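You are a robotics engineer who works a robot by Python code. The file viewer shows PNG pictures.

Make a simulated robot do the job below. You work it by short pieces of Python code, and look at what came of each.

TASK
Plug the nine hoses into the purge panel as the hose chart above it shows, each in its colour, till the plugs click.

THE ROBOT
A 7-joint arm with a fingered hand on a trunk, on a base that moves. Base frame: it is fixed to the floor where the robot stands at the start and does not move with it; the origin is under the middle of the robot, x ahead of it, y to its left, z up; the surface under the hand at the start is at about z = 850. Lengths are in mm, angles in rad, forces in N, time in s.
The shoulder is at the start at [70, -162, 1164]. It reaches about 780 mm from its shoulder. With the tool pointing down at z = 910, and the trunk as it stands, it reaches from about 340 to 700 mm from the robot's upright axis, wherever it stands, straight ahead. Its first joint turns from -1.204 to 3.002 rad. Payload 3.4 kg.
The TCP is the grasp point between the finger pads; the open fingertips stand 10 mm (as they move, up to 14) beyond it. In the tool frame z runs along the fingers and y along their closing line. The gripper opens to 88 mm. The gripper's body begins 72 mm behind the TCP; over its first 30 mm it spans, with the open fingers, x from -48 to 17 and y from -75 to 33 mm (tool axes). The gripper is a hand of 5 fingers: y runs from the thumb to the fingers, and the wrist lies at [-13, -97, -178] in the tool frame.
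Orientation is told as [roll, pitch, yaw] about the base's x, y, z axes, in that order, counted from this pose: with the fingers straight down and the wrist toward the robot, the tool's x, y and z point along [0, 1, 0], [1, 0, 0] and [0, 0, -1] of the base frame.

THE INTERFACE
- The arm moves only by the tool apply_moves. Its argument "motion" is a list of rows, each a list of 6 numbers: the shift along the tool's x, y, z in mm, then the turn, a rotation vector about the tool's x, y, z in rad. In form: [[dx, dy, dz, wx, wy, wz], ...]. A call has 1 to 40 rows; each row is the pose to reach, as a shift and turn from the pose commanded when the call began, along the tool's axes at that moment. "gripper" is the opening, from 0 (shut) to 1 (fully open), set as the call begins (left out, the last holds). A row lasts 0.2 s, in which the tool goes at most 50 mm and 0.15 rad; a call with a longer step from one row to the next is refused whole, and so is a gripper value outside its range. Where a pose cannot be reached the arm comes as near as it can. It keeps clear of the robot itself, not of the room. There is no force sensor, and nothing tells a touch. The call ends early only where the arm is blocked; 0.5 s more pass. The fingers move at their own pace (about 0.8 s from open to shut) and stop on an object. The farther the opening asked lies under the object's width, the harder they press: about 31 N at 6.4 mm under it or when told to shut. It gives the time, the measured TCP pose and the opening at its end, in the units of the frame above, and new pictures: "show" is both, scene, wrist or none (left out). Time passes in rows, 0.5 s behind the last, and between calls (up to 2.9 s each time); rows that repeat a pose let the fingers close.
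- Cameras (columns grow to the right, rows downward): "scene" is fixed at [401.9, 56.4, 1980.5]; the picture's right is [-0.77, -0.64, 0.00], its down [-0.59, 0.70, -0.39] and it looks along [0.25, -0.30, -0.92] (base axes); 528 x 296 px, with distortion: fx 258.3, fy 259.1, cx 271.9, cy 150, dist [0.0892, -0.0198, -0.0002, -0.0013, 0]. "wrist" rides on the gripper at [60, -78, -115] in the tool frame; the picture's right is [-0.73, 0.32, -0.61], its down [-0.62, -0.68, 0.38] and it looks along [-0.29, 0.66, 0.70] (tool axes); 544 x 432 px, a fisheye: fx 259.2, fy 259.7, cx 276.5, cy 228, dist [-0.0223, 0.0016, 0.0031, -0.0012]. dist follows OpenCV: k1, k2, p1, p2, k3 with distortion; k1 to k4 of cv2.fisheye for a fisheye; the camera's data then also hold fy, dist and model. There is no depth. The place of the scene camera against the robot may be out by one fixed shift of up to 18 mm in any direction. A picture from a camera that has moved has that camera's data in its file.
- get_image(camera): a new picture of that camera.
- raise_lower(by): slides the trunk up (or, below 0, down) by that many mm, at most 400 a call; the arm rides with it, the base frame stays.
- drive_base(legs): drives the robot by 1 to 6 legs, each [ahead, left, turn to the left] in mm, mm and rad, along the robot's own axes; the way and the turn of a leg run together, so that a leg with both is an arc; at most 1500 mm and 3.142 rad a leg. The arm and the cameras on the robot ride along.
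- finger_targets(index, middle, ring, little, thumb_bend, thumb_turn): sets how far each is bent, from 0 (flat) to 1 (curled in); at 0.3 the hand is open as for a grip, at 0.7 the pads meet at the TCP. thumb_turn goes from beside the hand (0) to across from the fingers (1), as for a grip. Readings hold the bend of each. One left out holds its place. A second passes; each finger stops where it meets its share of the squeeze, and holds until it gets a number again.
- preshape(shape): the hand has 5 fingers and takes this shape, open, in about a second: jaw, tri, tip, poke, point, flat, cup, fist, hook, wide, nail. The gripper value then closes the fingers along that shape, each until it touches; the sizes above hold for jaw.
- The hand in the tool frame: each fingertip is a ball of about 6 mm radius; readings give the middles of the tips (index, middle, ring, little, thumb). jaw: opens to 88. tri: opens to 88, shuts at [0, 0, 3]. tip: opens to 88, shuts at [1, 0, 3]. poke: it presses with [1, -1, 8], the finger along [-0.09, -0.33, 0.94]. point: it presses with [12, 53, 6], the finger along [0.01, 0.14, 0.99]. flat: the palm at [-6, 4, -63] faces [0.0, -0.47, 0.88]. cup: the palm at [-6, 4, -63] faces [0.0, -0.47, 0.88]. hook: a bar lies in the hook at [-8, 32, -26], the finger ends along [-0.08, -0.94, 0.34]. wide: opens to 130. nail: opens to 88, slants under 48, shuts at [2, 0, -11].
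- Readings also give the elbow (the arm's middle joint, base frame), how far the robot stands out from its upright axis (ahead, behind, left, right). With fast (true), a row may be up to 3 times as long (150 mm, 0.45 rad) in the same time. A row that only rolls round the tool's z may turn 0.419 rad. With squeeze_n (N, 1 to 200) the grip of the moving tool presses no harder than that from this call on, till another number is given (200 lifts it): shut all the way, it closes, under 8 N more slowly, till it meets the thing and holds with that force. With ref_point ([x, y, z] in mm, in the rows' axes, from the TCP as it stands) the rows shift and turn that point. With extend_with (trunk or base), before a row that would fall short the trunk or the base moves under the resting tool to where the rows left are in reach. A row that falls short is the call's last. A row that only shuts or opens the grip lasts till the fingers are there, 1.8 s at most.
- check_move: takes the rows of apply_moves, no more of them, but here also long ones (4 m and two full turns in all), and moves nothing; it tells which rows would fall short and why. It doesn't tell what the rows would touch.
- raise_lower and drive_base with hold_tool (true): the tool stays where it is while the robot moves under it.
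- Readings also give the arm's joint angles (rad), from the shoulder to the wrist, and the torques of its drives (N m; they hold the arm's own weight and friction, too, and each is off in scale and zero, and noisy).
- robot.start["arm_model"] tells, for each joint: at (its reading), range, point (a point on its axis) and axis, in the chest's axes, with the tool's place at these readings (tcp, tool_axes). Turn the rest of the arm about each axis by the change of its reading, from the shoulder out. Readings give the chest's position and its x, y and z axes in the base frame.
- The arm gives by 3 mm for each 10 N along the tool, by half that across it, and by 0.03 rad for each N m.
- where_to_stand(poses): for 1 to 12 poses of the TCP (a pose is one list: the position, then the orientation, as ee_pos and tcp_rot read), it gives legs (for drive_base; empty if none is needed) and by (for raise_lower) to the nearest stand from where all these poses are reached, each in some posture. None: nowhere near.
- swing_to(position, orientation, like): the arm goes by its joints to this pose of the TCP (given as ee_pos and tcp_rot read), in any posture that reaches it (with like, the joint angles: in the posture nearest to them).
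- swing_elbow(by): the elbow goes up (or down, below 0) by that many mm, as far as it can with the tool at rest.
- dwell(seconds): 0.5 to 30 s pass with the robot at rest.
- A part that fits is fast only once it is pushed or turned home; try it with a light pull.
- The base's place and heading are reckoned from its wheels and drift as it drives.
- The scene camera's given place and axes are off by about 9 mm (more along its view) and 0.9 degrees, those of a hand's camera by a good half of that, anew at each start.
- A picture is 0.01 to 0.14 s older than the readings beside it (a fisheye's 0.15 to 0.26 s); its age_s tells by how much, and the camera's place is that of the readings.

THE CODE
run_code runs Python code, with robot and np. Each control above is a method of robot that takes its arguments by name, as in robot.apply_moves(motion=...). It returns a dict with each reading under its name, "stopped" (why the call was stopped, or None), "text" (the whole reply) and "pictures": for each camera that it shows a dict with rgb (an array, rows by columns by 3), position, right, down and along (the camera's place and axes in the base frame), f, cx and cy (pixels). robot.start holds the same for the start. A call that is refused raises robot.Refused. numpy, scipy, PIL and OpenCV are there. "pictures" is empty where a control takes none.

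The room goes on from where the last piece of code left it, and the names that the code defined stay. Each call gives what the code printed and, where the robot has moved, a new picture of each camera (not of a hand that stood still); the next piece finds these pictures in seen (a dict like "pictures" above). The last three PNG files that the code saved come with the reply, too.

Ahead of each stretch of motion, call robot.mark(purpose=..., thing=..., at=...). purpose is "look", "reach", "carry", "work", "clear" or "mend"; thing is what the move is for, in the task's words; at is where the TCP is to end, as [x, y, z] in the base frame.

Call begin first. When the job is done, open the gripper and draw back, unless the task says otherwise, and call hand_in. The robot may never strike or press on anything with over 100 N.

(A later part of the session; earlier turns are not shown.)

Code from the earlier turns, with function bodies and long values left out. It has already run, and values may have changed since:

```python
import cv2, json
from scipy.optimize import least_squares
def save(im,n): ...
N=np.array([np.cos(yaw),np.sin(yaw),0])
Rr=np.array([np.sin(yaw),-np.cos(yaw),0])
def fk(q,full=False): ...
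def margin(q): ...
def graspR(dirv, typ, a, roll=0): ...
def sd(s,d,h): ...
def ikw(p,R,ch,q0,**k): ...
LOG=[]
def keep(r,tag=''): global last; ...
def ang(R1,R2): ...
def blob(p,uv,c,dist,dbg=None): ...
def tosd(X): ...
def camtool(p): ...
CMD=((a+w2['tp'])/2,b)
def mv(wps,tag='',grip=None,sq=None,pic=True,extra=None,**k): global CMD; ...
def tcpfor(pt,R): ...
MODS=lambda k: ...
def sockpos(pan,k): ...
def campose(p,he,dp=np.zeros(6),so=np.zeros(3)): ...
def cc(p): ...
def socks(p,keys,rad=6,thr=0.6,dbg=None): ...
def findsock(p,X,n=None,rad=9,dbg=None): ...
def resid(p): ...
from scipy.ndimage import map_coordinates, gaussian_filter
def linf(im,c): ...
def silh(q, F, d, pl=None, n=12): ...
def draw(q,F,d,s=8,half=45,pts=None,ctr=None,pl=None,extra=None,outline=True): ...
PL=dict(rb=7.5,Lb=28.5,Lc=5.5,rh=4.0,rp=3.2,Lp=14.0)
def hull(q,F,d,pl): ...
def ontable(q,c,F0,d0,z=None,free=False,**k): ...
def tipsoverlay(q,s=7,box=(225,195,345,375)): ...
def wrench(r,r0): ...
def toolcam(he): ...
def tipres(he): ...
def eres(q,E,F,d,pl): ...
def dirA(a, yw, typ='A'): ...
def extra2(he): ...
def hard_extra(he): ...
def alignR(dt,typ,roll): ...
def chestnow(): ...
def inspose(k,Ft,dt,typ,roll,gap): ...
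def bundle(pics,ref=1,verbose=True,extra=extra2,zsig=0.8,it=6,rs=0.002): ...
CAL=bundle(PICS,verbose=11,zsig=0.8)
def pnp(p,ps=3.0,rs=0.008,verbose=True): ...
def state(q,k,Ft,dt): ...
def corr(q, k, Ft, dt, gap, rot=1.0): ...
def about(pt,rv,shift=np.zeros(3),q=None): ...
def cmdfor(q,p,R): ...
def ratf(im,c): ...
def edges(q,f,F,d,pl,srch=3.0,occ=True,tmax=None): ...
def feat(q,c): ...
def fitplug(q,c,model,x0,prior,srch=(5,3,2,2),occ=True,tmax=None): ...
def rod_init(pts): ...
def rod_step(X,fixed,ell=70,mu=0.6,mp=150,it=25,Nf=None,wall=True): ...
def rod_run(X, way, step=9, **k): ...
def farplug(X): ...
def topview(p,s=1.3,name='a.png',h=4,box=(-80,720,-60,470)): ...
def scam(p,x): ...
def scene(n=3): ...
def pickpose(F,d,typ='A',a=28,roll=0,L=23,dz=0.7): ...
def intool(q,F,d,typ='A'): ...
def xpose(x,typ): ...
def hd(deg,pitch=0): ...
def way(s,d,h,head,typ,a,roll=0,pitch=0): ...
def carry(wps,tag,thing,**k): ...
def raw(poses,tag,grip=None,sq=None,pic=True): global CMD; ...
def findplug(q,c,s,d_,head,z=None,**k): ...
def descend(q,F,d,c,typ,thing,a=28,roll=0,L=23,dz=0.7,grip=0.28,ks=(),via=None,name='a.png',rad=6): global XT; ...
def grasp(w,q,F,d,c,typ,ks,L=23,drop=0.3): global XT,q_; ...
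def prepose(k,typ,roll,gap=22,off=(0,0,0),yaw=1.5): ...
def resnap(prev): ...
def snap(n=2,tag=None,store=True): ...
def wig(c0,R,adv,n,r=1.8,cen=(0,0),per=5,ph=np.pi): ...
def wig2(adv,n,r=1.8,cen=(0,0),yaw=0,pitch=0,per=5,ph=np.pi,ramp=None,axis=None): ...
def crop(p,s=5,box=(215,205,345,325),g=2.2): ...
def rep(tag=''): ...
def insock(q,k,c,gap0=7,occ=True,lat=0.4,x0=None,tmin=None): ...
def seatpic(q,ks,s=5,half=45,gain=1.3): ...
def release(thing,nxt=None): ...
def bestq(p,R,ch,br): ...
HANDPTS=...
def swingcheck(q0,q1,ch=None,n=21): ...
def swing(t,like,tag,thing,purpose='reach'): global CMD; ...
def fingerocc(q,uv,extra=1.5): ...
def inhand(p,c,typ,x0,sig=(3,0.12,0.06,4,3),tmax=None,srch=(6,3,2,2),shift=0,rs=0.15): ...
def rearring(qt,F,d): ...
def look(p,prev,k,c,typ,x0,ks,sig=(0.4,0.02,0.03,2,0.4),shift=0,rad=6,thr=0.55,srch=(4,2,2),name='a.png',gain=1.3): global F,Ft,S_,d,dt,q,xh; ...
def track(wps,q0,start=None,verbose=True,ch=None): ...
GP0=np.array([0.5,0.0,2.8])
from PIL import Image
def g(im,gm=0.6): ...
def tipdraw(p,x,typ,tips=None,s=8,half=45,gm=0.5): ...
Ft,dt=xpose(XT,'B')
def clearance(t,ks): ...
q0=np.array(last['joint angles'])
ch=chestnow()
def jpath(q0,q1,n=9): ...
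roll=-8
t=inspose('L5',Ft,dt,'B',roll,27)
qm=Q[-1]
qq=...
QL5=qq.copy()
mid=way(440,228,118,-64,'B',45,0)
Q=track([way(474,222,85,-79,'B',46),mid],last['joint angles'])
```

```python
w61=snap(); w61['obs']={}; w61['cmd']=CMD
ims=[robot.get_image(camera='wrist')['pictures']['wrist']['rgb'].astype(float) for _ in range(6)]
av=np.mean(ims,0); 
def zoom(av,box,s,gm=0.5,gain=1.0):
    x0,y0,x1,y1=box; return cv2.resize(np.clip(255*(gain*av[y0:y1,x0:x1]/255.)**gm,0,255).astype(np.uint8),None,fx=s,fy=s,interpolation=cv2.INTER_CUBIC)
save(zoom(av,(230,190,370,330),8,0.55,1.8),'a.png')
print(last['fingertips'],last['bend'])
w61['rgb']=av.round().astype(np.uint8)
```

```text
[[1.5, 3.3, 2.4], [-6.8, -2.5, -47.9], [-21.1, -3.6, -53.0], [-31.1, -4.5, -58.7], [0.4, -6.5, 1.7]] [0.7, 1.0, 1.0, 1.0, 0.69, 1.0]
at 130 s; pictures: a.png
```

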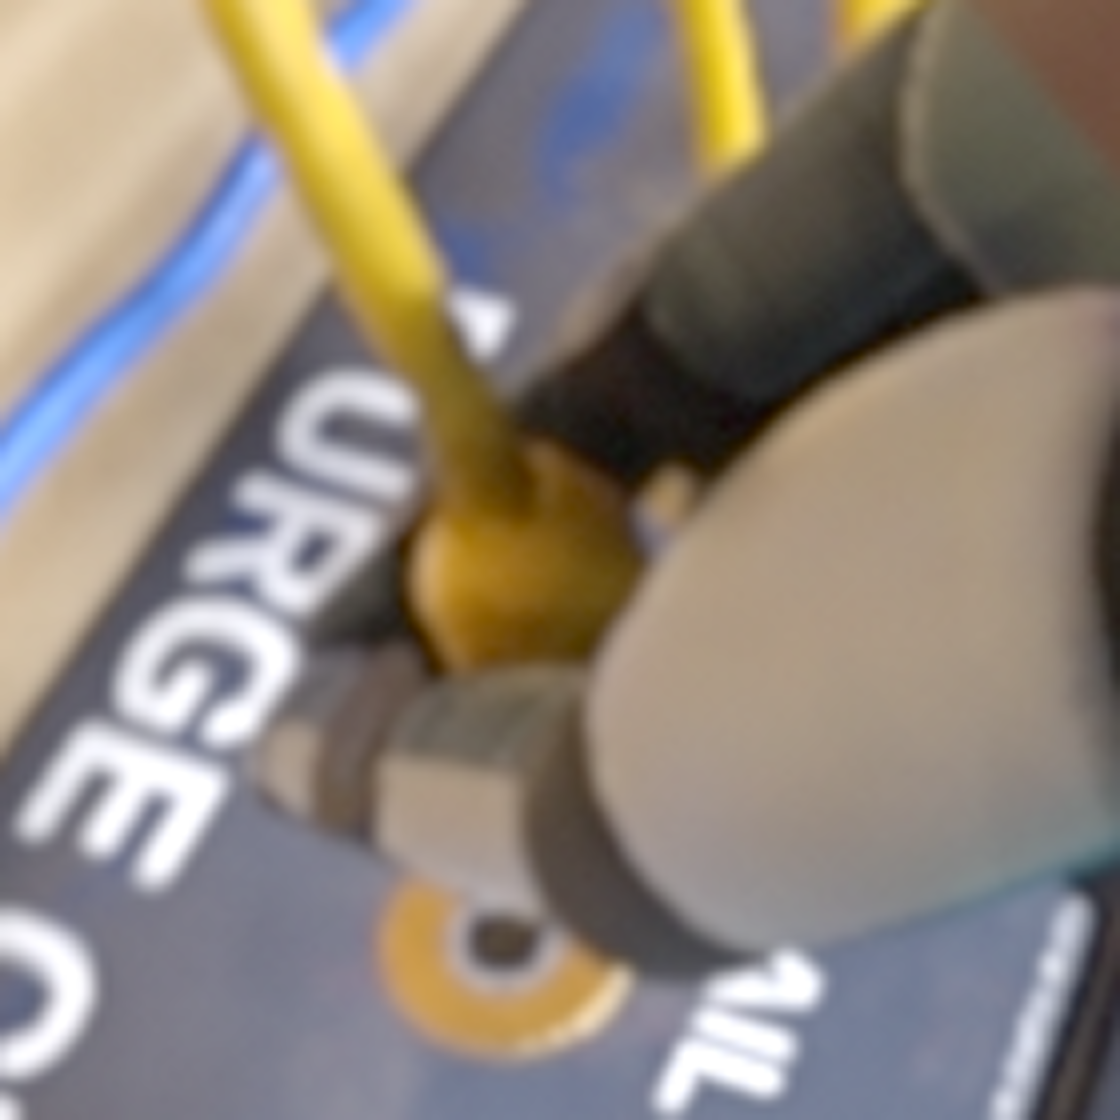

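```python
seenb=set()
for t_,r in LOG:
    key=(r.get('shape'),tuple(r.get('bend',[])))
    if key in seenb: continue
    seenb.add(key); print(t_,r.get('shape'),r.get('bend'),r['finger_gap'],r['fingertips'][0],r['fingertips'][1],r['fingertips'][4])
print(robot.start['shape'] if 'shape' in robot.start else None, robot.start.get('bend'), robot.start.get('fingertips'))
```

```text
tip tip [0.31, 0.9, 0.92, 0.92, 0.33, 0.97] 87.9 [0.4, 49.7, 2.0] [-8.1, -2.4, -34.8] [-0.2, -49.8, 0.7]
drive tip [0.31, 0.93, 0.95, 0.96, 0.3, 0.97] 87.9 [0.4, 49.7, 2.0] [-7.0, -2.6, -39.2] [-0.2, -49.8, 0.7]
ap1 tip [0.54, 0.93, 0.95, 0.96, 0.55, 1.0] 34.6 [0.4, 22.8, 2.9] [-7.3, -2.8, -40.6] [-0.2, -24.1, 2.7]
down2 tip [0.61, 0.93, 0.95, 0.96, 0.59, 1.0] 24.7 [0.8, 16.5, 2.7] [-6.6, -3.2, -39.1] [-0.1, -19.3, 2.1]
down3 tip [0.66, 0.97, 0.98, 0.99, 0.63, 1.0] 18.1 [0.3, 12.2, 1.8] [-6.9, -3.3, -44.3] [0.8, -11.3, 1.1]
close tip [0.65, 0.99, 1.0, 1.0, 0.64, 1.0] 16.2 [0.8, 12.1, 2.4] [-7.4, -1.7, -46.9] [1.1, -11.4, 2.3]
lift tip [0.66, 1.0, 1.0, 1.0, 0.65, 1.0] 13.1 [1.5, 12.3, 2.4] [-7.9, -1.6, -49.3] [1.0, -9.3, 1.0]
enter L5 tip [0.65, 1.0, 1.0, 1.0, 0.65, 1.0] 13.0 [1.5, 12.3, 2.4] [-7.9, -1.6, -49.3] [0.4, -9.7, 1.5]
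open L5 tip [0.58, 0.93, 0.96, 0.97, 0.59, 1.0] 27.8 [0.9, 18.8, 2.2] [-7.2, -3.0, -40.1] [-0.4, -20.1, 2.4]
regrip L5 tip [0.57, 0.93, 0.95, 0.96, 0.59, 1.0] 22.7 [-0.5, 18.5, 4.0] [-7.0, -3.8, -38.6] [-0.4, -20.1, 2.4]
close L5 tip [0.67, 1.0, 1.0, 1.0, 0.65, 1.0] 8.3 [1.5, 7.8, 3.2] [-7.2, -2.3, -49.5] [0.5, -11.2, 1.5]
square L5 tip [0.74, 1.0, 1.0, 1.0, 0.68, 1.0] 5.0 [2.8, -3.1, -1.2] [-7.1, -0.7, -48.4] [-5.4, 3.6, -4.4]
open2 L5 tip [0.55, 0.93, 0.95, 0.96, 0.58, 1.0] 27.5 [-0.1, 21.6, 4.5] [-7.6, -3.1, -39.5] [0.2, -21.9, 2.4]
regrip2 L5 tip [0.56, 0.93, 0.95, 0.96, 0.59, 1.0] 25.2 [0.6, 20.0, 3.9] [-7.6, -3.1, -39.5] [-0.6, -20.9, 3.0]
close2 L5 tip [0.76, 0.98, 0.99, 1.0, 0.8, 1.0] 8.2 [4.0, -8.0, -2.4] [-6.6, -1.9, -46.3] [-3.5, 5.8, -4.5]
back tip [0.76, 1.0, 1.0, 1.0, 0.83, 1.0] 5.1 [3.9, -9.8, -3.7] [-7.2, -1.2, -48.6] [-4.7, 8.1, -4.5]
drop tip [0.51, 0.93, 0.95, 0.97, 0.56, 1.0] 32.7 [-0.3, 26.2, 4.8] [-6.5, -3.3, -40.4] [-0.3, -23.0, 2.9]
down y1 tip [0.57, 0.93, 0.95, 0.96, 0.6, 1.0] 22.7 [-0.4, 18.3, 4.4] [-6.5, -3.3, -40.4] [0.3, -19.7, 2.8]
close y1 tip [0.65, 0.95, 0.97, 0.98, 0.63, 1.0] 12.6 [0.3, 10.8, 3.5] [-6.3, -3.0, -42.5] [-0.6, -14.6, 3.2]
squeeze y1 tip [0.66, 0.99, 1.0, 1.0, 0.64, 1.0] 11.3 [1.7, 10.0, 3.5] [-6.6, -2.8, -46.4] [-0.2, -11.9, 2.3]
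pre L4 tip [0.66, 1.0, 1.0, 1.0, 0.64, 1.0] 9.0 [1.7, 10.0, 3.5] [-6.6, -2.1, -49.9] [1.6, -11.3, 2.1]
push L4 tip [0.65, 1.0, 1.0, 1.0, 0.64, 1.0] 9.4 [-0.2, 10.5, 3.6] [-6.6, -2.1, -49.9] [-2.3, -9.7, 1.0]
wiggle2 L4 tip [0.63, 1.0, 1.0, 1.0, 0.64, 1.0] 11.3 [-0.5, 13.4, 2.7] [-6.6, -2.1, -49.9] [-2.7, -7.5, 0.0]
open L4 tip [0.57, 0.97, 0.99, 1.0, 0.57, 1.0] 27.3 [-0.1, 19.5, 3.4] [-7.9, -2.9, -45.4] [-0.1, -19.5, 3.0]
pre y2 tip [0.58, 0.93, 0.95, 0.96, 0.57, 1.0] 27.8 [0.4, 18.7, 2.8] [-7.1, -3.8, -40.5] [-0.1, -19.5, 3.0]
down tip [0.58, 0.93, 0.95, 0.96, 0.58, 1.0] 27.2 [-0.3, 18.0, 2.6] [-7.1, -3.8, -40.5] [-0.3, -19.0, 2.1]
close tip [0.63, 0.93, 0.95, 0.96, 0.63, 1.0] 13.8 [-0.4, 12.0, 3.1] [-7.1, -3.8, -40.5] [1.4, -13.9, 3.3]
push L3 tip [0.63, 1.0, 1.0, 1.0, 0.66, 1.0] 10.6 [-0.6, 13.0, 3.3] [-7.4, -2.6, -49.4] [-7.3, -7.2, 0.1]
wiggle L3 tip [0.61, 1.0, 1.0, 1.0, 0.66, 1.0] 11.1 [0.9, 14.6, 2.8] [-7.4, -2.6, -49.4] [-7.7, -5.4, -0.3]
unload tip [0.62, 1.0, 1.0, 1.0, 0.66, 1.0] 11.3 [-0.4, 13.7, 2.8] [-7.4, -2.6, -49.4] [-4.3, -7.1, -0.1]
slide back tip [0.64, 1.0, 1.0, 1.0, 0.65, 1.0] 10.8 [1.1, 10.8, 4.8] [-6.3, -1.4, -49.3] [-0.7, -11.6, 1.9]
behind tip [0.59, 0.94, 0.96, 0.97, 0.6, 1.0] 22.4 [0.4, 17.3, 2.6] [-6.5, -2.5, -40.8] [0.6, -17.6, 3.1]
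fork L3 tip [0.63, 0.94, 0.96, 0.97, 0.67, 1.0] 5.7 [-0.1, 11.1, 4.2] [-6.5, -2.5, -40.8] [-0.9, -12.4, 3.2]
squeeze tip [0.65, 0.97, 0.98, 1.0, 0.67, 1.0] 5.0 [1.1, 9.9, 3.7] [-7.2, -3.7, -44.0] [-2.5, -10.1, 1.9]
push3 L3 tip [0.62, 1.0, 1.0, 1.0, 0.67, 1.0] 6.6 [0.2, 13.9, 4.2] [-7.1, -1.5, -49.5] [-4.1, -6.7, 0.8]
push4 L3 tip [0.61, 1.0, 1.0, 1.0, 0.67, 1.0] 6.9 [0.2, 13.9, 4.2] [-7.1, -1.5, -49.5] [-1.7, -6.2, 1.0]
pull L3 tip [0.61, 1.0, 1.0, 1.0, 0.68, 1.0] 7.0 [1.4, 14.1, 3.4] [-7.1, -1.5, -49.5] [-4.1, -5.9, 1.1]
open tip [0.59, 1.0, 1.0, 1.0, 0.65, 1.0] 14.8 [1.6, 17.3, 4.3] [-7.1, -1.5, -49.5] [-3.7, -9.9, 0.3]
retreat tip [0.56, 0.93, 0.95, 0.96, 0.58, 1.0] 25.8 [0.3, 19.7, 4.6] [-6.5, -3.1, -40.3] [0.5, -19.3, 3.4]
close tip [0.65, 0.97, 0.98, 1.0, 0.65, 1.0] 7.5 [1.0, 8.7, 3.7] [-7.2, -3.7, -45.4] [-0.9, -12.8, 2.8]
pre L5 tip [0.71, 0.95, 0.97, 0.98, 0.7, 1.0] 0.1 [2.1, 0.8, 3.1] [-6.4, -2.9, -41.8] [-6.0, -2.1, 1.8]
close tip [0.62, 0.93, 0.95, 0.96, 0.65, 1.0] 7.2 [-0.1, 11.6, 3.6] [-6.8, -2.1, -39.8] [0.4, -14.2, 3.0]
up y3 tip [0.71, 1.0, 1.0, 1.0, 0.66, 1.0] 6.7 [0.9, 3.9, 1.8] [-6.8, -2.5, -47.9] [0.5, -6.0, 1.2]
pre L5 tip [0.7, 1.0, 1.0, 1.0, 0.69, 1.0] 0.4 [1.5, 3.3, 2.4] [-6.8, -2.5, -47.9] [0.4, -6.5, 1.7]
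jaw [0.3, 0.3, 0.3, 0.3, 0.3, 0.97] [[5.0, 48.6, 1.9], [-9.8, 50.2, 3.0], [-24.1, 49.6, -0.2], [-36.5, 48.1, -15.8], [-0.2, -49.8, 0.7]]
at 130 s; pictures: none, as the robot has not moved
```

```python
wb=dict(w61); wb['rgb']=np.clip(w61['rgb'].astype(float)*1.8,0,255).astype(np.uint8); wb['tips']=last['fingertips']
ims=[]
for x0 in ([-1.5,np.radians(33),0,12,-11],[-1.5,np.radians(25),0,14,-12],[-1.5,np.radians(33),0.15,12,-11]):
    ims.append(tipdraw(wb,x0,'B',s=6,half=45,gm=0.55))
save(np.hstack(ims),'a.png')
```

```text
at 130 s; pictures: a.png
```

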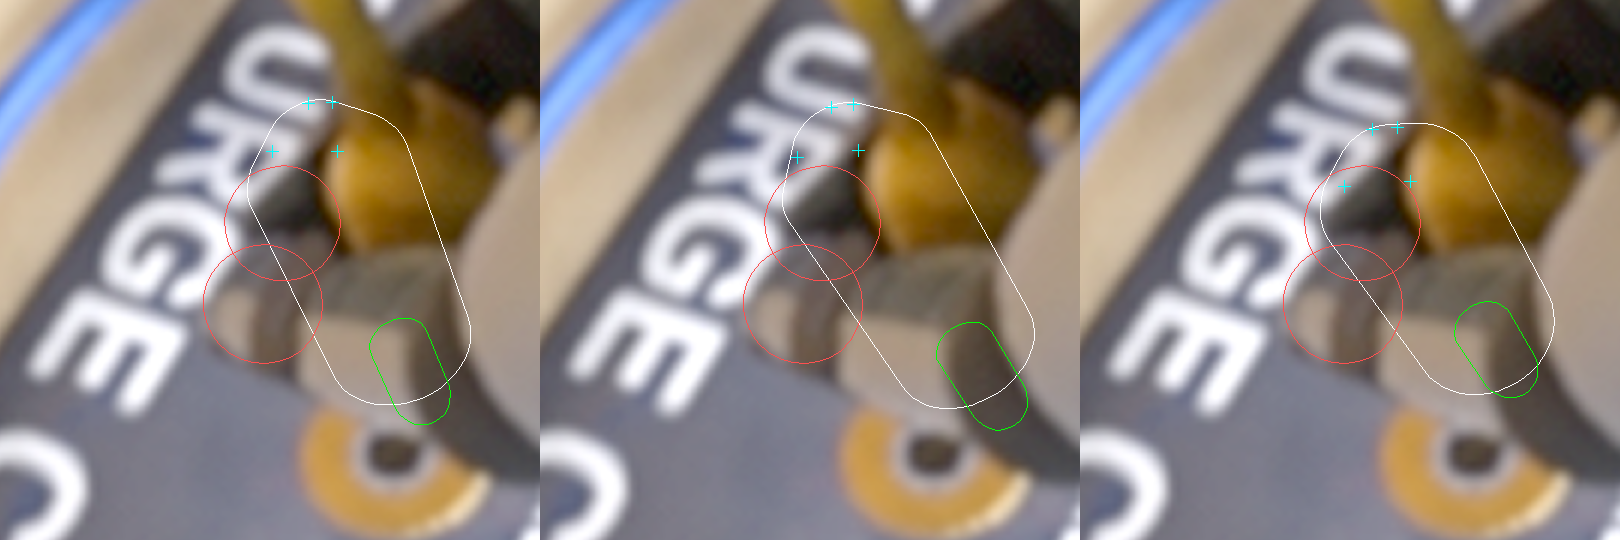

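```python
sc=scene(); save(topview(sc,1.2),'a.png')
q0=np.array(last['joint angles']); ch=chestnow()
for (s_,d_,hh) in ((335,85,-5),(350,90,-15),(385,100,-30),(420,95,-45),(440,200,-70)):
    for a in (42,):
        t_=way(s_,d_,8,hh,'B',a,0); qq=q0.copy()
        for _ in range(6): qq,e,er=ikw(t_[0],t_[1],ch,qq,wreg=0.03,wlim=0.03)
        print(s_,d_,hh,a,qq.round(2),round(e,1))
```

```text
335 85 -5 42 [ 1.51  1.83 -2.32  1.42  0.37  0.42  0.05] 0.0
350 90 -15 42 [ 1.72  1.95 -2.38  1.52  0.07  0.21  0.33] 0.0
385 100 -30 42 [ 1.74  2.04 -2.36  1.61 -0.1  -0.03  0.59] 0.0
420 95 -45 42 [ 1.68  2.   -2.35  1.61 -0.17 -0.26  0.86] 0.0
440 200 -70 42 [ 1.37  2.06 -2.31  2.01 -0.19 -0.87  1.24] 0.0
at 130 s; pictures: a.png
```

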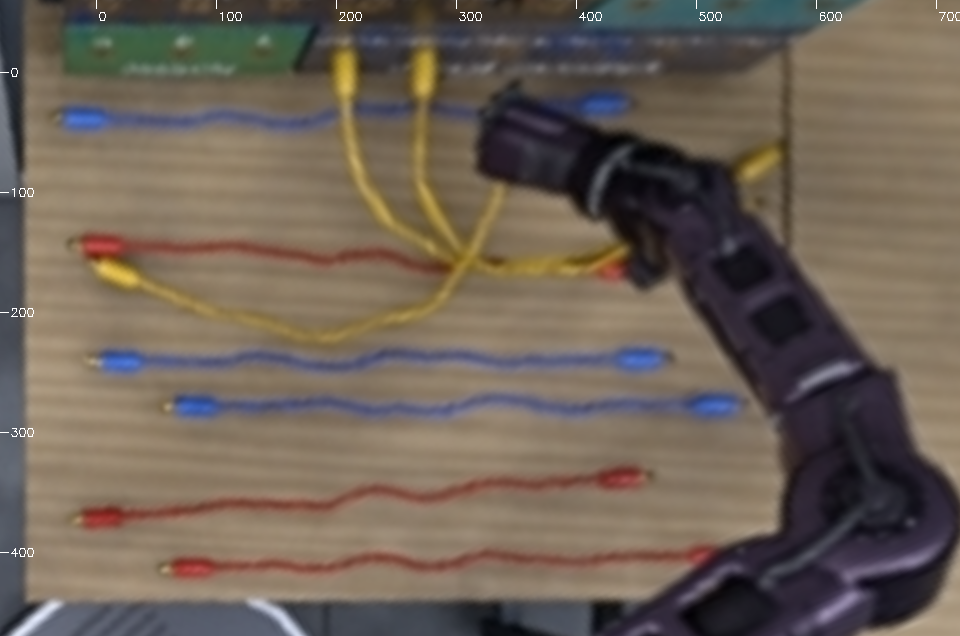

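```python
wps=[way(333,76,42,-7,'B',41,-3),way(345,90,13,-13,'B',38,0)]
track(wps,last['joint angles'])
r=carry(wps,'setdown y3','yellow hose plug for TRAIL IN (rode up in the pinch)',purpose='mend',v=22,w=0.08)
if r is not None:
    w62=r; w62['dp']=np.zeros(6); socks(w62,['L5','L6','L7','L1','L2','U6','U2','U1'],rad=9); q=pnp(w62)
    print('pinch',tosd(q['tp']+q['tR']@GP0).round(1))
    Image.fromarray(g(w62['rgb'],0.8)).resize((1088,864),Image.LANCZOS).save('a.png')
```

```text
end [ 1.51  1.88 -2.25  1.49  0.14  0.29  0.37] margin 0.31 max step 0.19 J6 0.29 0.34 err 0.0
setdown y3 rows 6 stopped None err [ 0.3 -0.3 -0.6] [-0.5 -2.8 -1.3] [0.002 0.001 0.001] gap 0.4 q [1.497, 1.881, -2.239, 1.504, 0.166, 0.278, 0.346] t 131.3
L5 0 None; L6 0.93 [ 1.9 -1.1]; L7 0 None; L1 0.8 [ 1.7 -0.1]; L2 0.32 [2.3 0.3]; U6 0 None; U2 0.88 [1.4 0.3]; U1 0.75 [1.3 0.2]; 
pnp 4 rms 0.04 [-0.8 -1.4 -1.7] [-3.2 -2.7 -1.8] sg [1.55 0.26 0.43]
pinch [348.4  91.7  10.2]
at 131 s; pictures: scene, wrist, a.png
```

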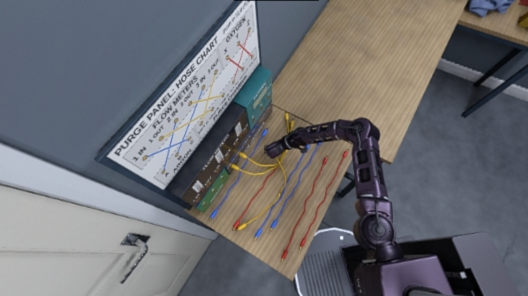

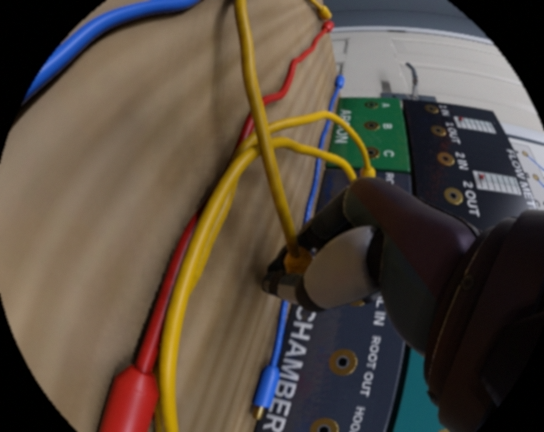

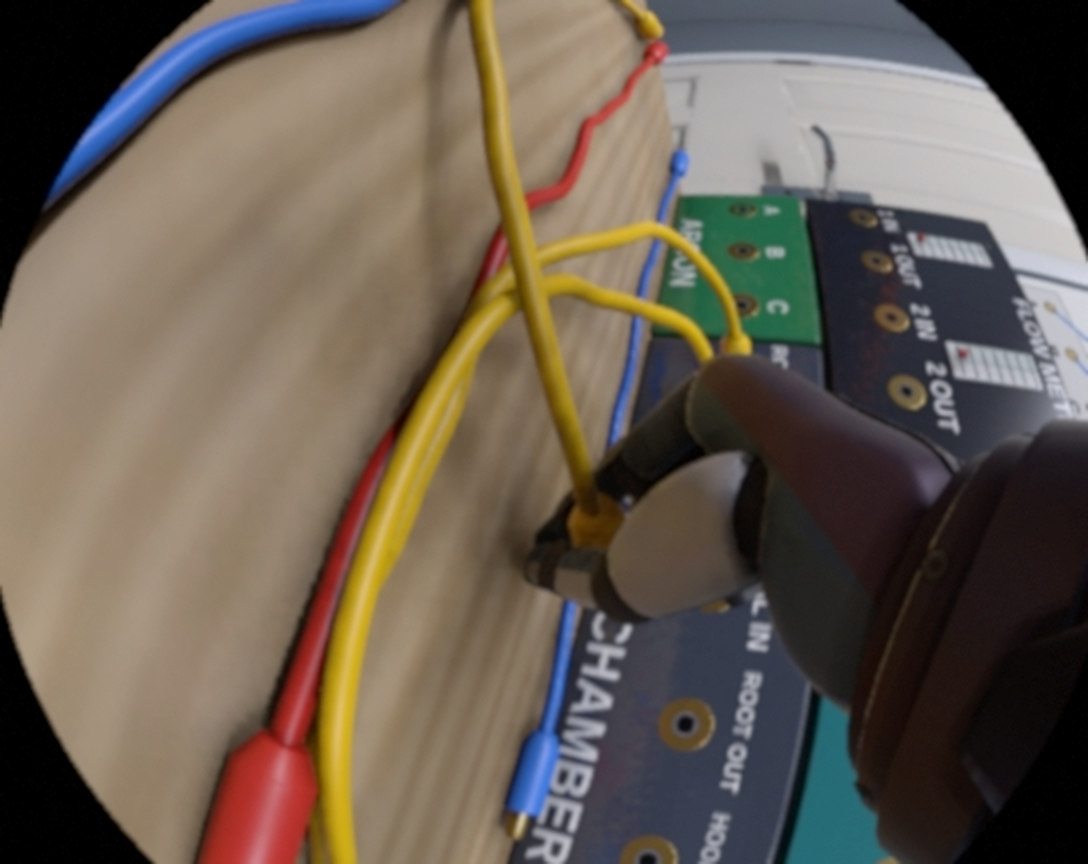

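```python
r=keep(robot.finger_targets(index=0.56,thumb_bend=0.58,middle=0.83),'open ft'); print(r['text'][:700])
w63=resnap(w62); socks(w63,['L6','L1','U2','U1','U3'],rad=6); q=pnp(w63); print('pinch',tosd(q['tp']+q['tR']@GP0).round(1))
save(zoom(w63['rgb'].astype(float),(220,180,360,340),6,0.55,1.3),'a.png')
```

```text
clock: 132.6
ee_pos: [718.4, -257.2, 864.6]
tcp_rot: [-0.662, 0.0, 1.519]
finger_gap: 17.3
shape: fingers
bend: [0.64, 0.92, 1.0, 1.0, 0.6, 1.0]
fingertips: [[-0.8, 13.0, 2.7], [-7.1, -3.1, -39.1], [-20.8, -3.9, -52.7], [-30.0, -5.0, -58.1], [-0.2, -19.8, 1.5]]
joint angles: [1.494, 1.881, -2.238, 1.504, 0.164, 0.278, 0.347]
joint torques: [0.45, 0.99, 4.42, -0.41, 0.09, 0.45, -0.05]
elbow: [426.2, -408.8, 1188.2]
trunk travel left (down, up): [-685.0, 255.0]
robot x, y, heading: [68.0, -118.1, 0.894]
stands out: [330.0, 261.0, 261.0, 621.0]
chest position: [69.1, -119.4, 1199.2]
chest axes: [[0.6266, 0.7793, 0.0005], [-0.7793, 0.6266, 0.0028], [0.0018, -0.0022, 1.0]]
L6 0.93 [ 2.3 -1.3]; L1 0.74 [ 0.2 -0.9]; U2 0.86 [ 0.4 -1. ]; U1 0.75 [ 0.2 -1.1]; U3 0.87 [ 0.8 -1.1]; 
pnp 5 rms 0.1 [-0.9 -2.4 -3.4] [ 0.3 -2.5 -5.3] sg [1.15 0.24 0.42]
pinch [349.1  92.1   8.8]
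at 133 s; pictures: scene, wrist, a.png
```

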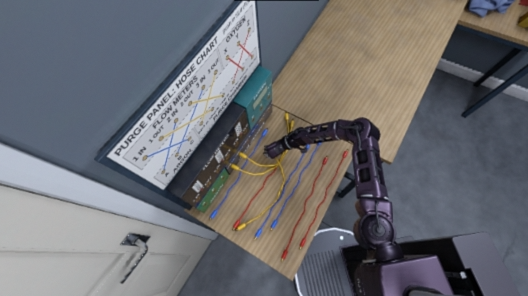

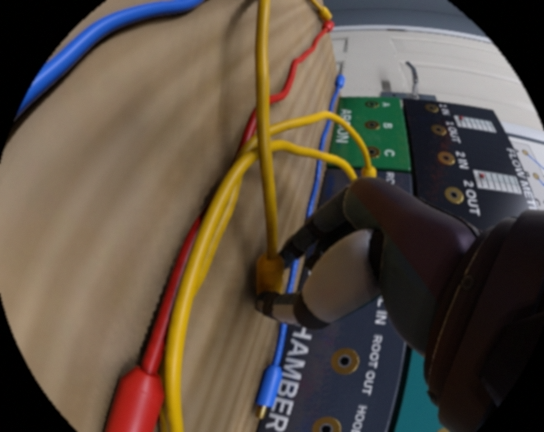

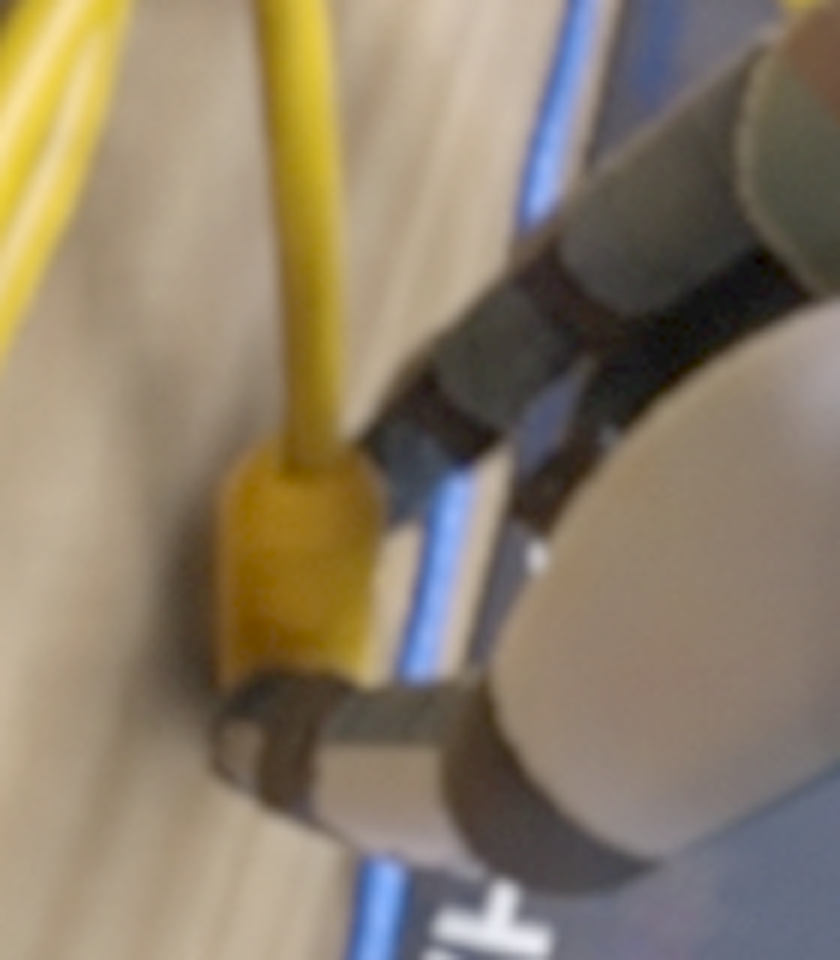

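```python
def avg(p,n=6):
    ims=[robot.get_image(camera='wrist')['pictures']['wrist']['rgb'].astype(float) for _ in range(n)]
    p['rgb']=np.mean(ims,0).round().astype(np.uint8); return p
avg(w63)
w63['tips']=last['fingertips']
xh,Ft,dt,E,e,sg,qt=inhand(w63,'y','B',[-2,np.radians(50),0,19,-0.5],sig=(3,0.15,0.15,5,2),srch=(4,3,2,2))
qt['rgb']=g(w63['rgb'],0.5); im=draw(qt,Ft,dt,s=8,half=45,pts=E[:,:2],extra=rearring(qt,Ft,dt))
F=q['tp']+q['tR']@Ft; d=q['tR']@dt; print(tosd(F).round(1),tosd(F-d*28).round(1),np.degrees([np.arctan2(d@-Rr,d@N),np.arcsin(d[2])]).round(1))
save(np.hstack([im,tipdraw(w63,xh,'B')]),'a.png')
```

```text
inhand y -4.6 tilt 54.6 yaw 1.1 len 11.2 drop 1.1 rb 7.97 81 0.28 [1.9 0.5 1.5 3.3 0.5]
[355.8  83.    4.5] [350.1 109.2  12.5] [-12.2 -16.5]
at 133 s; pictures: a.png
```

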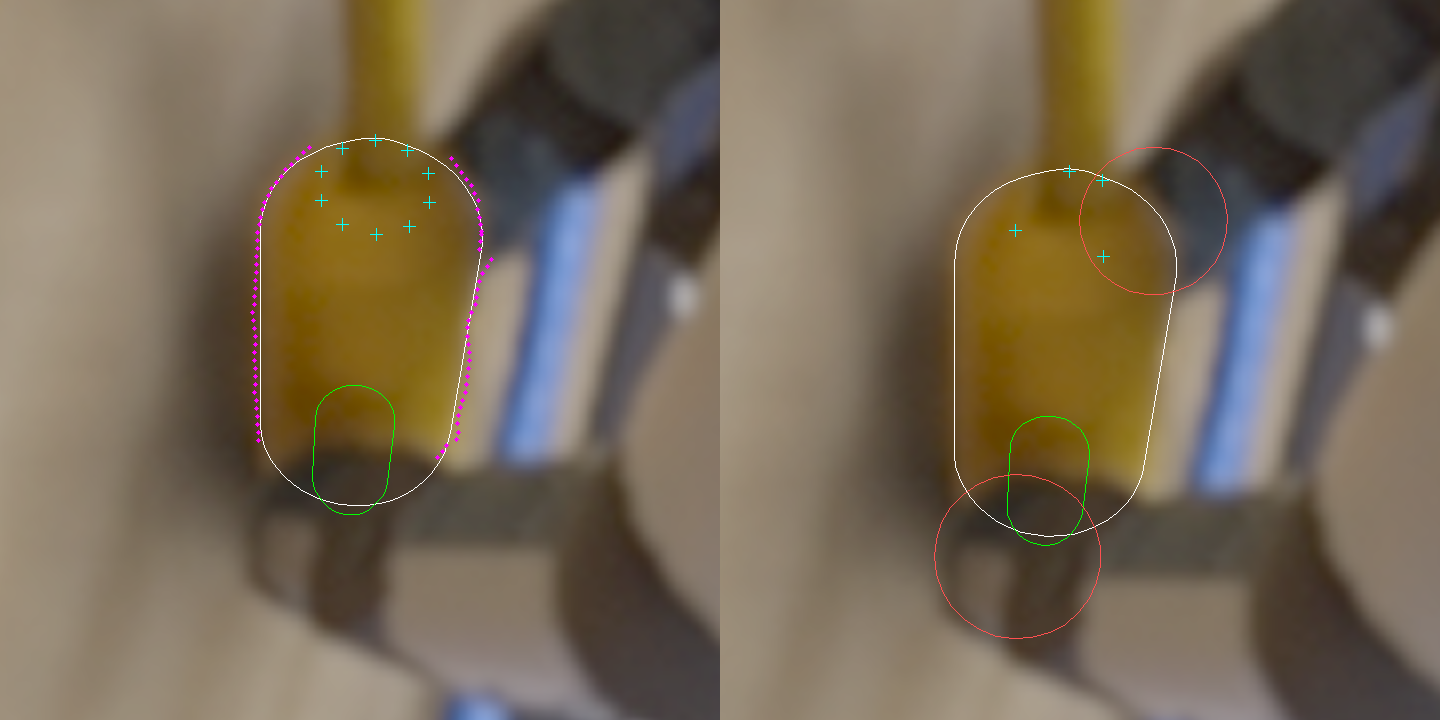

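```python
q['tips']=np.array(last['fingertips']); q['typ']='B'; q['rgb']=w63['rgb']
ims=[]
for h0 in (-25,-40):
    def model(x):
        d=hd(np.degrees(x[2]),np.degrees(x[3])); return sd(x[0],x[1],x[4]),d,dict(PL,rb=x[5])
    x0=np.array([350+18*np.sin(np.radians(-h0))+2,92-18*np.cos(np.radians(h0))+4,np.radians(h0),np.radians(-8),7.2,7.7])
    x,E,e,sg=fitplug(q,'y',model,x0,lambda x:(x-x0)/[10,10,0.4,0.2,0.7,0.12],srch=(5,3,2,2))
    F,d,pl=model(x); print(x[:2].round(1),np.degrees(x[2:4]).round(1),x[4:].round(2),len(E),round(e,2),sg.round(2)); XT=intool(q,F,d,'B')
    q2=dict(q,rgb=g(w63['rgb'],0.5)); ims.append(draw(q2,F,d,s=8,half=45,pts=E[:,:2],extra=rearring(q,F,d)))
save(np.hstack(ims),'a.png')
sc=scene(); save(topview(sc,2.5,box=(200,560,-20,280)),'b.png')
```

```text
[357.4  88. ] [-10.8 -16.8] [6.67 7.67] 78 0.3 [0.65 1.44 0.03 0.01 0.59 0.09]
in tool y -7.5 tilt 54.9 yaw 2.3 len 6.2 drop 0.3
[357.5  88.1] [-10.9 -16.8] [6.69 7.67] 79 0.28 [0.65 1.43 0.03 0.01 0.58 0.09]
in tool y -7.5 tilt 54.9 yaw 2.3 len 6.2 drop 0.3
at 133 s; pictures: a.png, b.png
```

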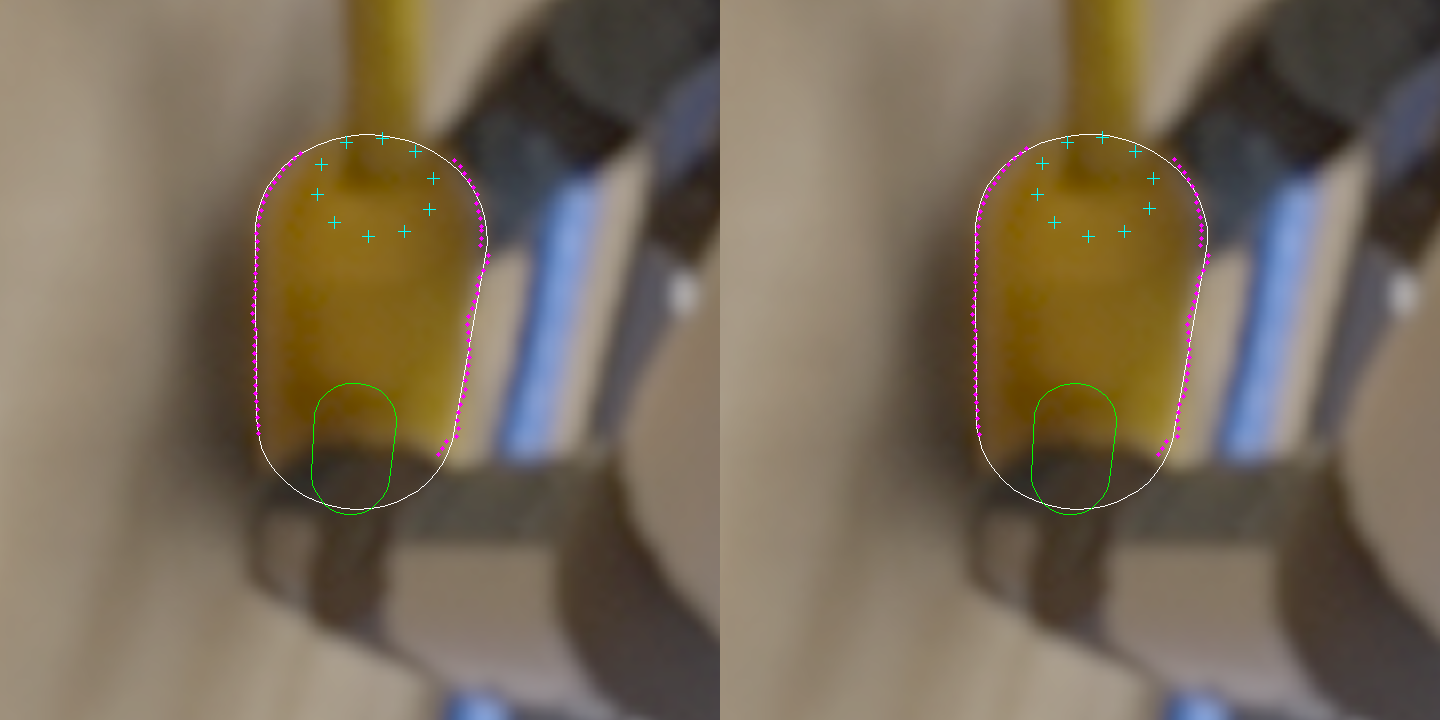

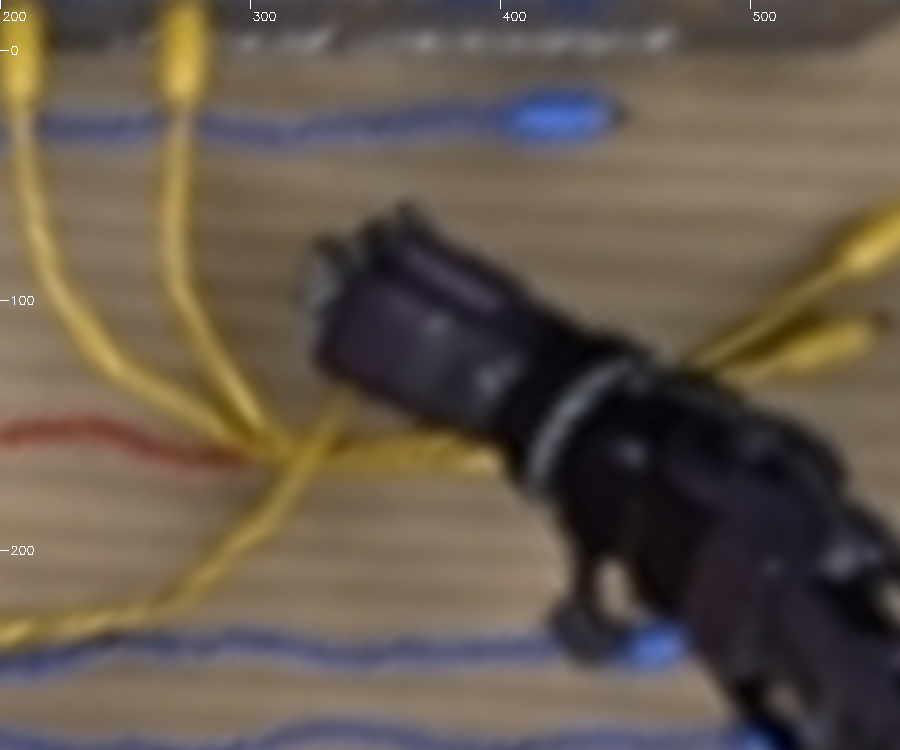

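```python
ims=[robot.get_image(camera='wrist')['pictures']['wrist']['rgb'].astype(float) for _ in range(16)]
av=np.mean(ims,0)
f=ratf(av.astype(np.float32),'y')
box=(235,225,315,325)
a=zoom(av,box,8,0.6,2.2)
b=cv2.resize(np.clip(f[box[1]:box[3],box[0]:box[2]],0,1.2)*210,None,fx=8,fy=8,interpolation=cv2.INTER_CUBIC).clip(0,255).astype(np.uint8)
save(np.hstack([a,np.dstack([b]*3)]),'a.png')
```

```text
at 133 s; pictures: a.png
```

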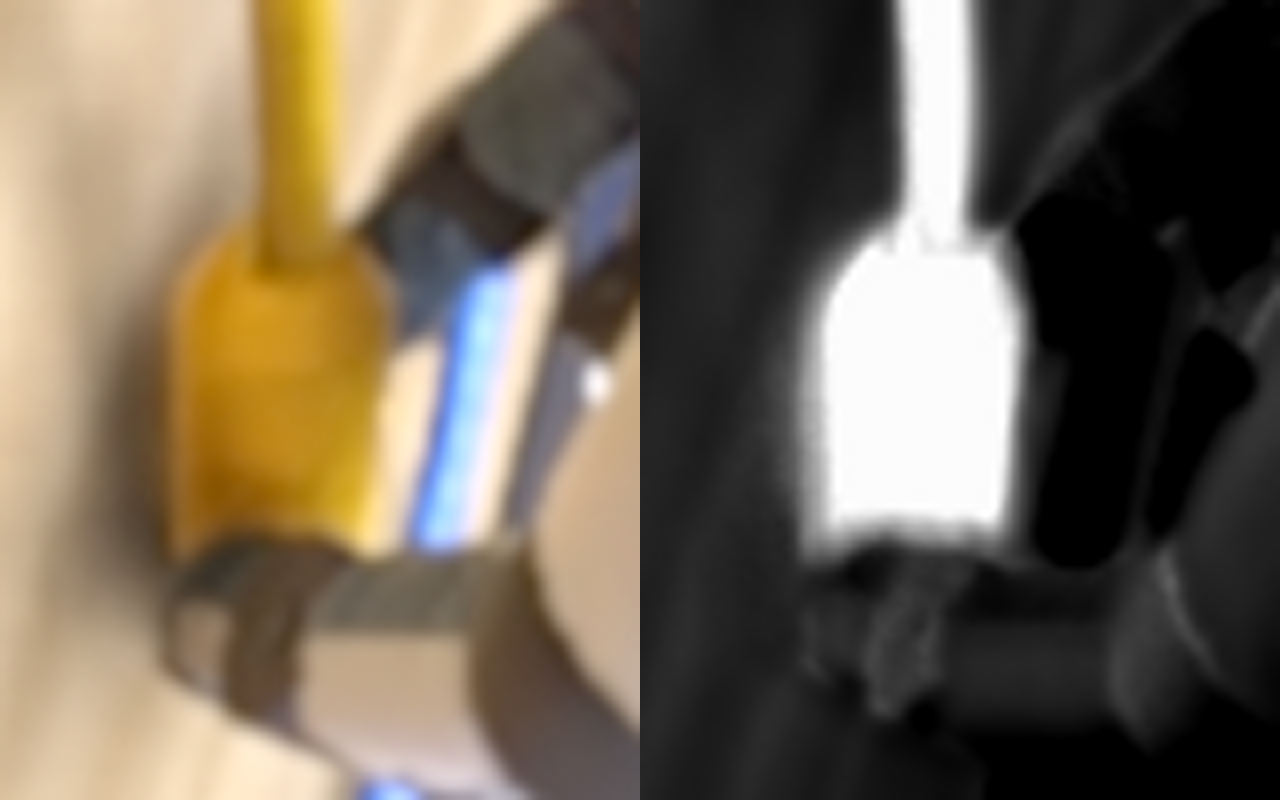

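```python
pts=np.array([[168,330,-1,0],[169,400,-1,0],[170,450,-1,0],[174,540,-1,0],[392,320,1,0.1],[383,400,1,0.1],[375,480,1,0.1],[370,530,1,0.1],[178,285,-0.9,-0.4],[198,256,-0.75,-0.65],[230,228,-0.6,-0.8],[376,265,0.8,-0.6]],float)
E=np.c_[(pts[:,:2]+0.5)/8-0.5+[235,225],pts[:,2:]/np.linalg.norm(pts[:,2:],axis=1)[:,None]]
qt=toolcam(CAL['he']); qt['rgb']=g(av.clip(0,255),0.5)
def res(x):
    F,d=xpose(x,'B'); Fw=q['tp']+q['tR']@F
    return np.r_[eres(qt,E,F,d,dict(PL,rb=x[5]))/0.3,(x[0]+6.3)/1.0,(x[2]+0.26)/0.2,(x[5]-7.7)/0.15,(tosd(Fw)[2]-7.2)/1.5]
r=least_squares(res,[-6,0.9,-0.26,14,0,7.7],x_scale='jac'); x=r.x; sg=np.sqrt(np.diag(np.linalg.inv(r.jac.T@r.jac)))
print(x[0].round(1),np.degrees(x[1:3]).round(1),x[3:].round(1),(sg*[1,57,57,1,1,1]).round(1),r.fun.round(1))
Ft,dt=xpose(x,'B'); F=q['tp']+q['tR']@Ft; d=q['tR']@dt; print(tosd(F).round(1),tosd(F-d*28).round(1),np.degrees([np.arctan2(d@-Rr,d@N),np.arcsin(d[2])]).round(1))
save(draw(qt,Ft,dt,s=8,half=45,pts=E[:,:2],extra=rearring(qt,Ft,dt)),'a.png')
```

```text
-6.8 [50.3 -8.8] [10.9  0.3  7.7] [0.8 1.  3.2 1.3 0.3 0.1] [-1.1 -0.9 -0.7  0.7  0.   0.3  0.1  0.   1.4  0.8 -0.4 -1.  -0.5  0.5  0.2 -0.7]
[359.7  83.8   6.2] [349.3 109.1  12. ] [-22.3 -12.1]
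at 133 s; pictures: a.png
```

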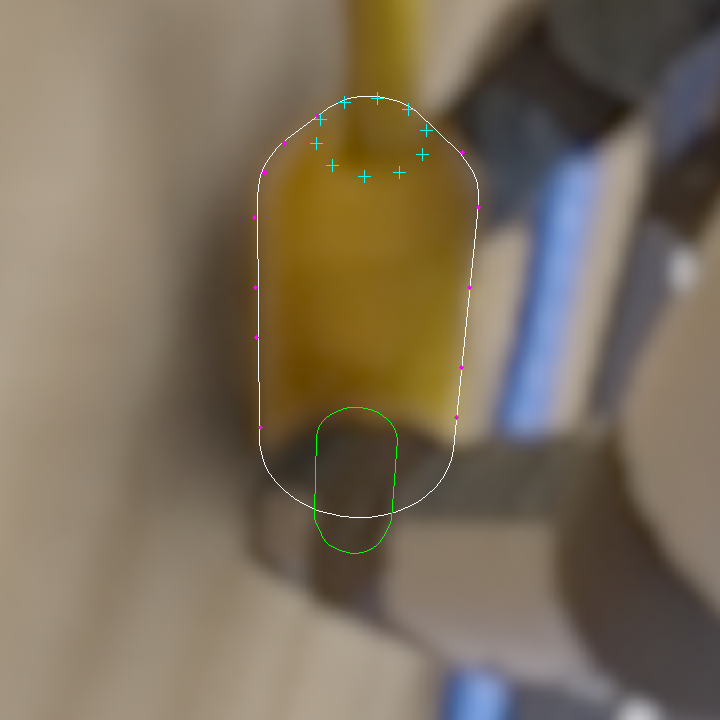

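```python
XT=x[:5].copy()
P_=F-d*20.0  # point on the axis to pinch
yv=q['tR'][:,1]; pinch=q['tp']+q['tR']@GP0
sh=P_-pinch; sh=sh-yv*(sh@yv)+yv*(-1.0)
R1=graspR(hd(-17,-12),'B',43,0); R0=q['tR']; print(np.degrees(ang(R0,R1)).round(1),sh.round(1))
t=cmdfor(q,pinch+sh-R1@GP0,R1)
track([t],last['joint angles'])
robot.mark(purpose='mend',thing='yellow hose plug for TRAIL IN: pinch again',at=[float(v) for v in t[0]])
w64=mv([t],'shift y3',v=6,w=0.05,minrows=3); print(last['bend'],last['fingertips'])
w64['dp']=w63['dp'].copy(); avg(w64); socks(w64,['L6','L7','L1','U2','U1','U3'],rad=6); q=pnp(w64); print('pinch',tosd(q['tp']+q['tR']@GP0).round(1))
w64['tips']=last['fingertips']; xq=intool(q,F,d,'B')
save(tipdraw(w64,xq,'B'),'a.png')
```

```text
8.0 [-8.9 -0.5  1.6]
end [ 1.24  1.85 -2.05  1.51  0.14  0.29  0.56] margin 0.42 max step 0.13 J6 0.28 0.29 err 0.0
shift y3 rows 5 stopped None err [ 0.1 -0.9 -0.7] [-1.6 -0.3 -0.1] [ 0.005 -0.003  0.002] gap 27.5 q [1.248, 1.855, -2.049, 1.522, 0.138, 0.283, 0.55] t 134.2
[0.56, 0.89, 1.0, 1.0, 0.57, 1.0] [[3.9, 21.1, 4.0], [-7.9, -6.8, -31.2], [-20.8, -3.9, -52.7], [-30.0, -5.0, -58.1], [-0.5, -21.0, 2.4]]
L6 0.93 [ 0.1 -2.2]; L7 0.91 [ 0.2 -2.4]; L1 0.81 [-0.1 -1. ]; U2 0.85 [-0.4 -1.2]; U1 0.8 [-0.3 -1. ]; U3 0.88 [-0.2 -1.2]; 
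pnp 6 rms 0.08 [-1.4 -4.3 -2.9] [-1.3 -0.9 -8.8] sg [0.67 0.25 0.42]
pinch [348.1 102.2  11.4]
in tool y -3.8 tilt 43.3 yaw -5.2 len 21.7 drop 0.7
at 134 s; pictures: scene, wrist, a.png
```

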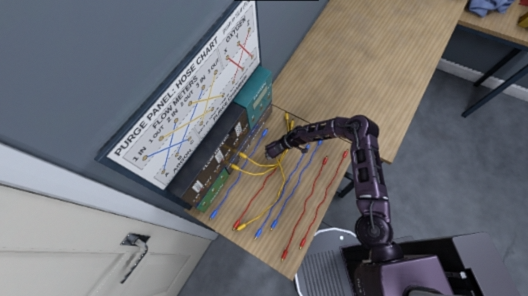

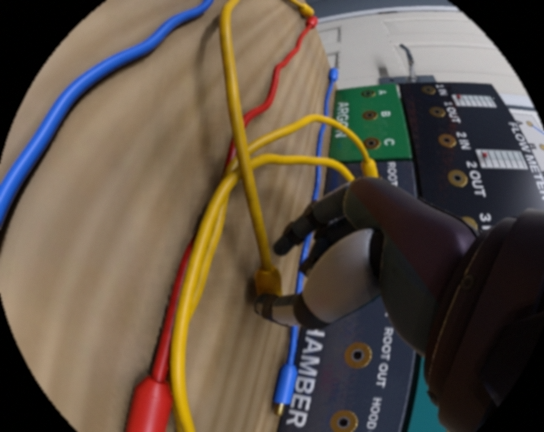

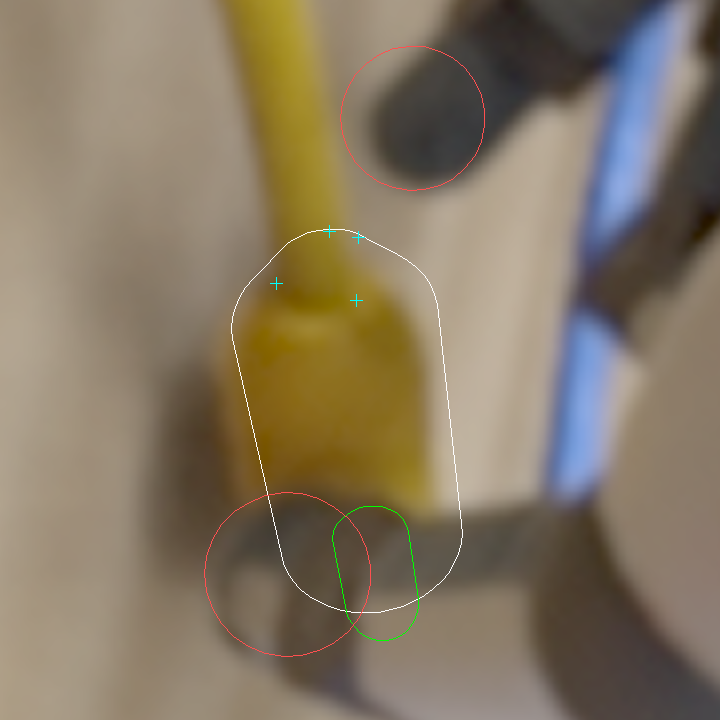

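```python
_edges0=edges if '_edges0' not in globals() else _edges0
DARK=0
def edges(q,f,F,d,pl,srch=3.0,occ=True,tmax=None):
    E=_edges0(q,f,F,d,pl,srch,occ,tmax)
    if DARK and len(E):
        P=E[:,:2]+E[:,2:]*3; lum=map_coordinates(f[1].mean(2),[P[:,1],P[:,0]],order=1,mode='nearest')
        E=E[lum>DARK]
    return E
print(w64['rgb'][285,255],w64['rgb'][300,265],w64['rgb'][245,283],w64['rgb'][280,288])
DARK=32
xh,Ft,dt,E,e,sg,qt=inhand(w64,'y','B',[-7.3,np.radians(44),-0.12,21,1.2],sig=(0.8,0.1,0.12,4,2),srch=(3,2,2))
qt['rgb']=g(w64['rgb'],0.5); im=draw(qt,Ft,dt,s=8,half=45,pts=E[:,:2],extra=rearring(qt,Ft,dt)); save(im,'a.png')
F=q['tp']+q['tR']@Ft; d=q['tR']@dt; print(tosd(F).round(1),tosd(F-d*28).round(1),np.degrees([np.arctan2(d@-Rr,d@N),np.arcsin(d[2])]).round(1))
```

```text
[44 25  6] [26 20 13] [14 14 13] [144 123  98]
inhand y -7.2 tilt 47.7 yaw 1.0 len 20.7 drop 0.7 rb 7.68 43 0.18 [0.7 2.4 5.9 1.3 0.3]
[360.4  85.4   4.9] [353.  111.2  12.8] [-15.9 -16.5]
at 134 s; pictures: a.png
```

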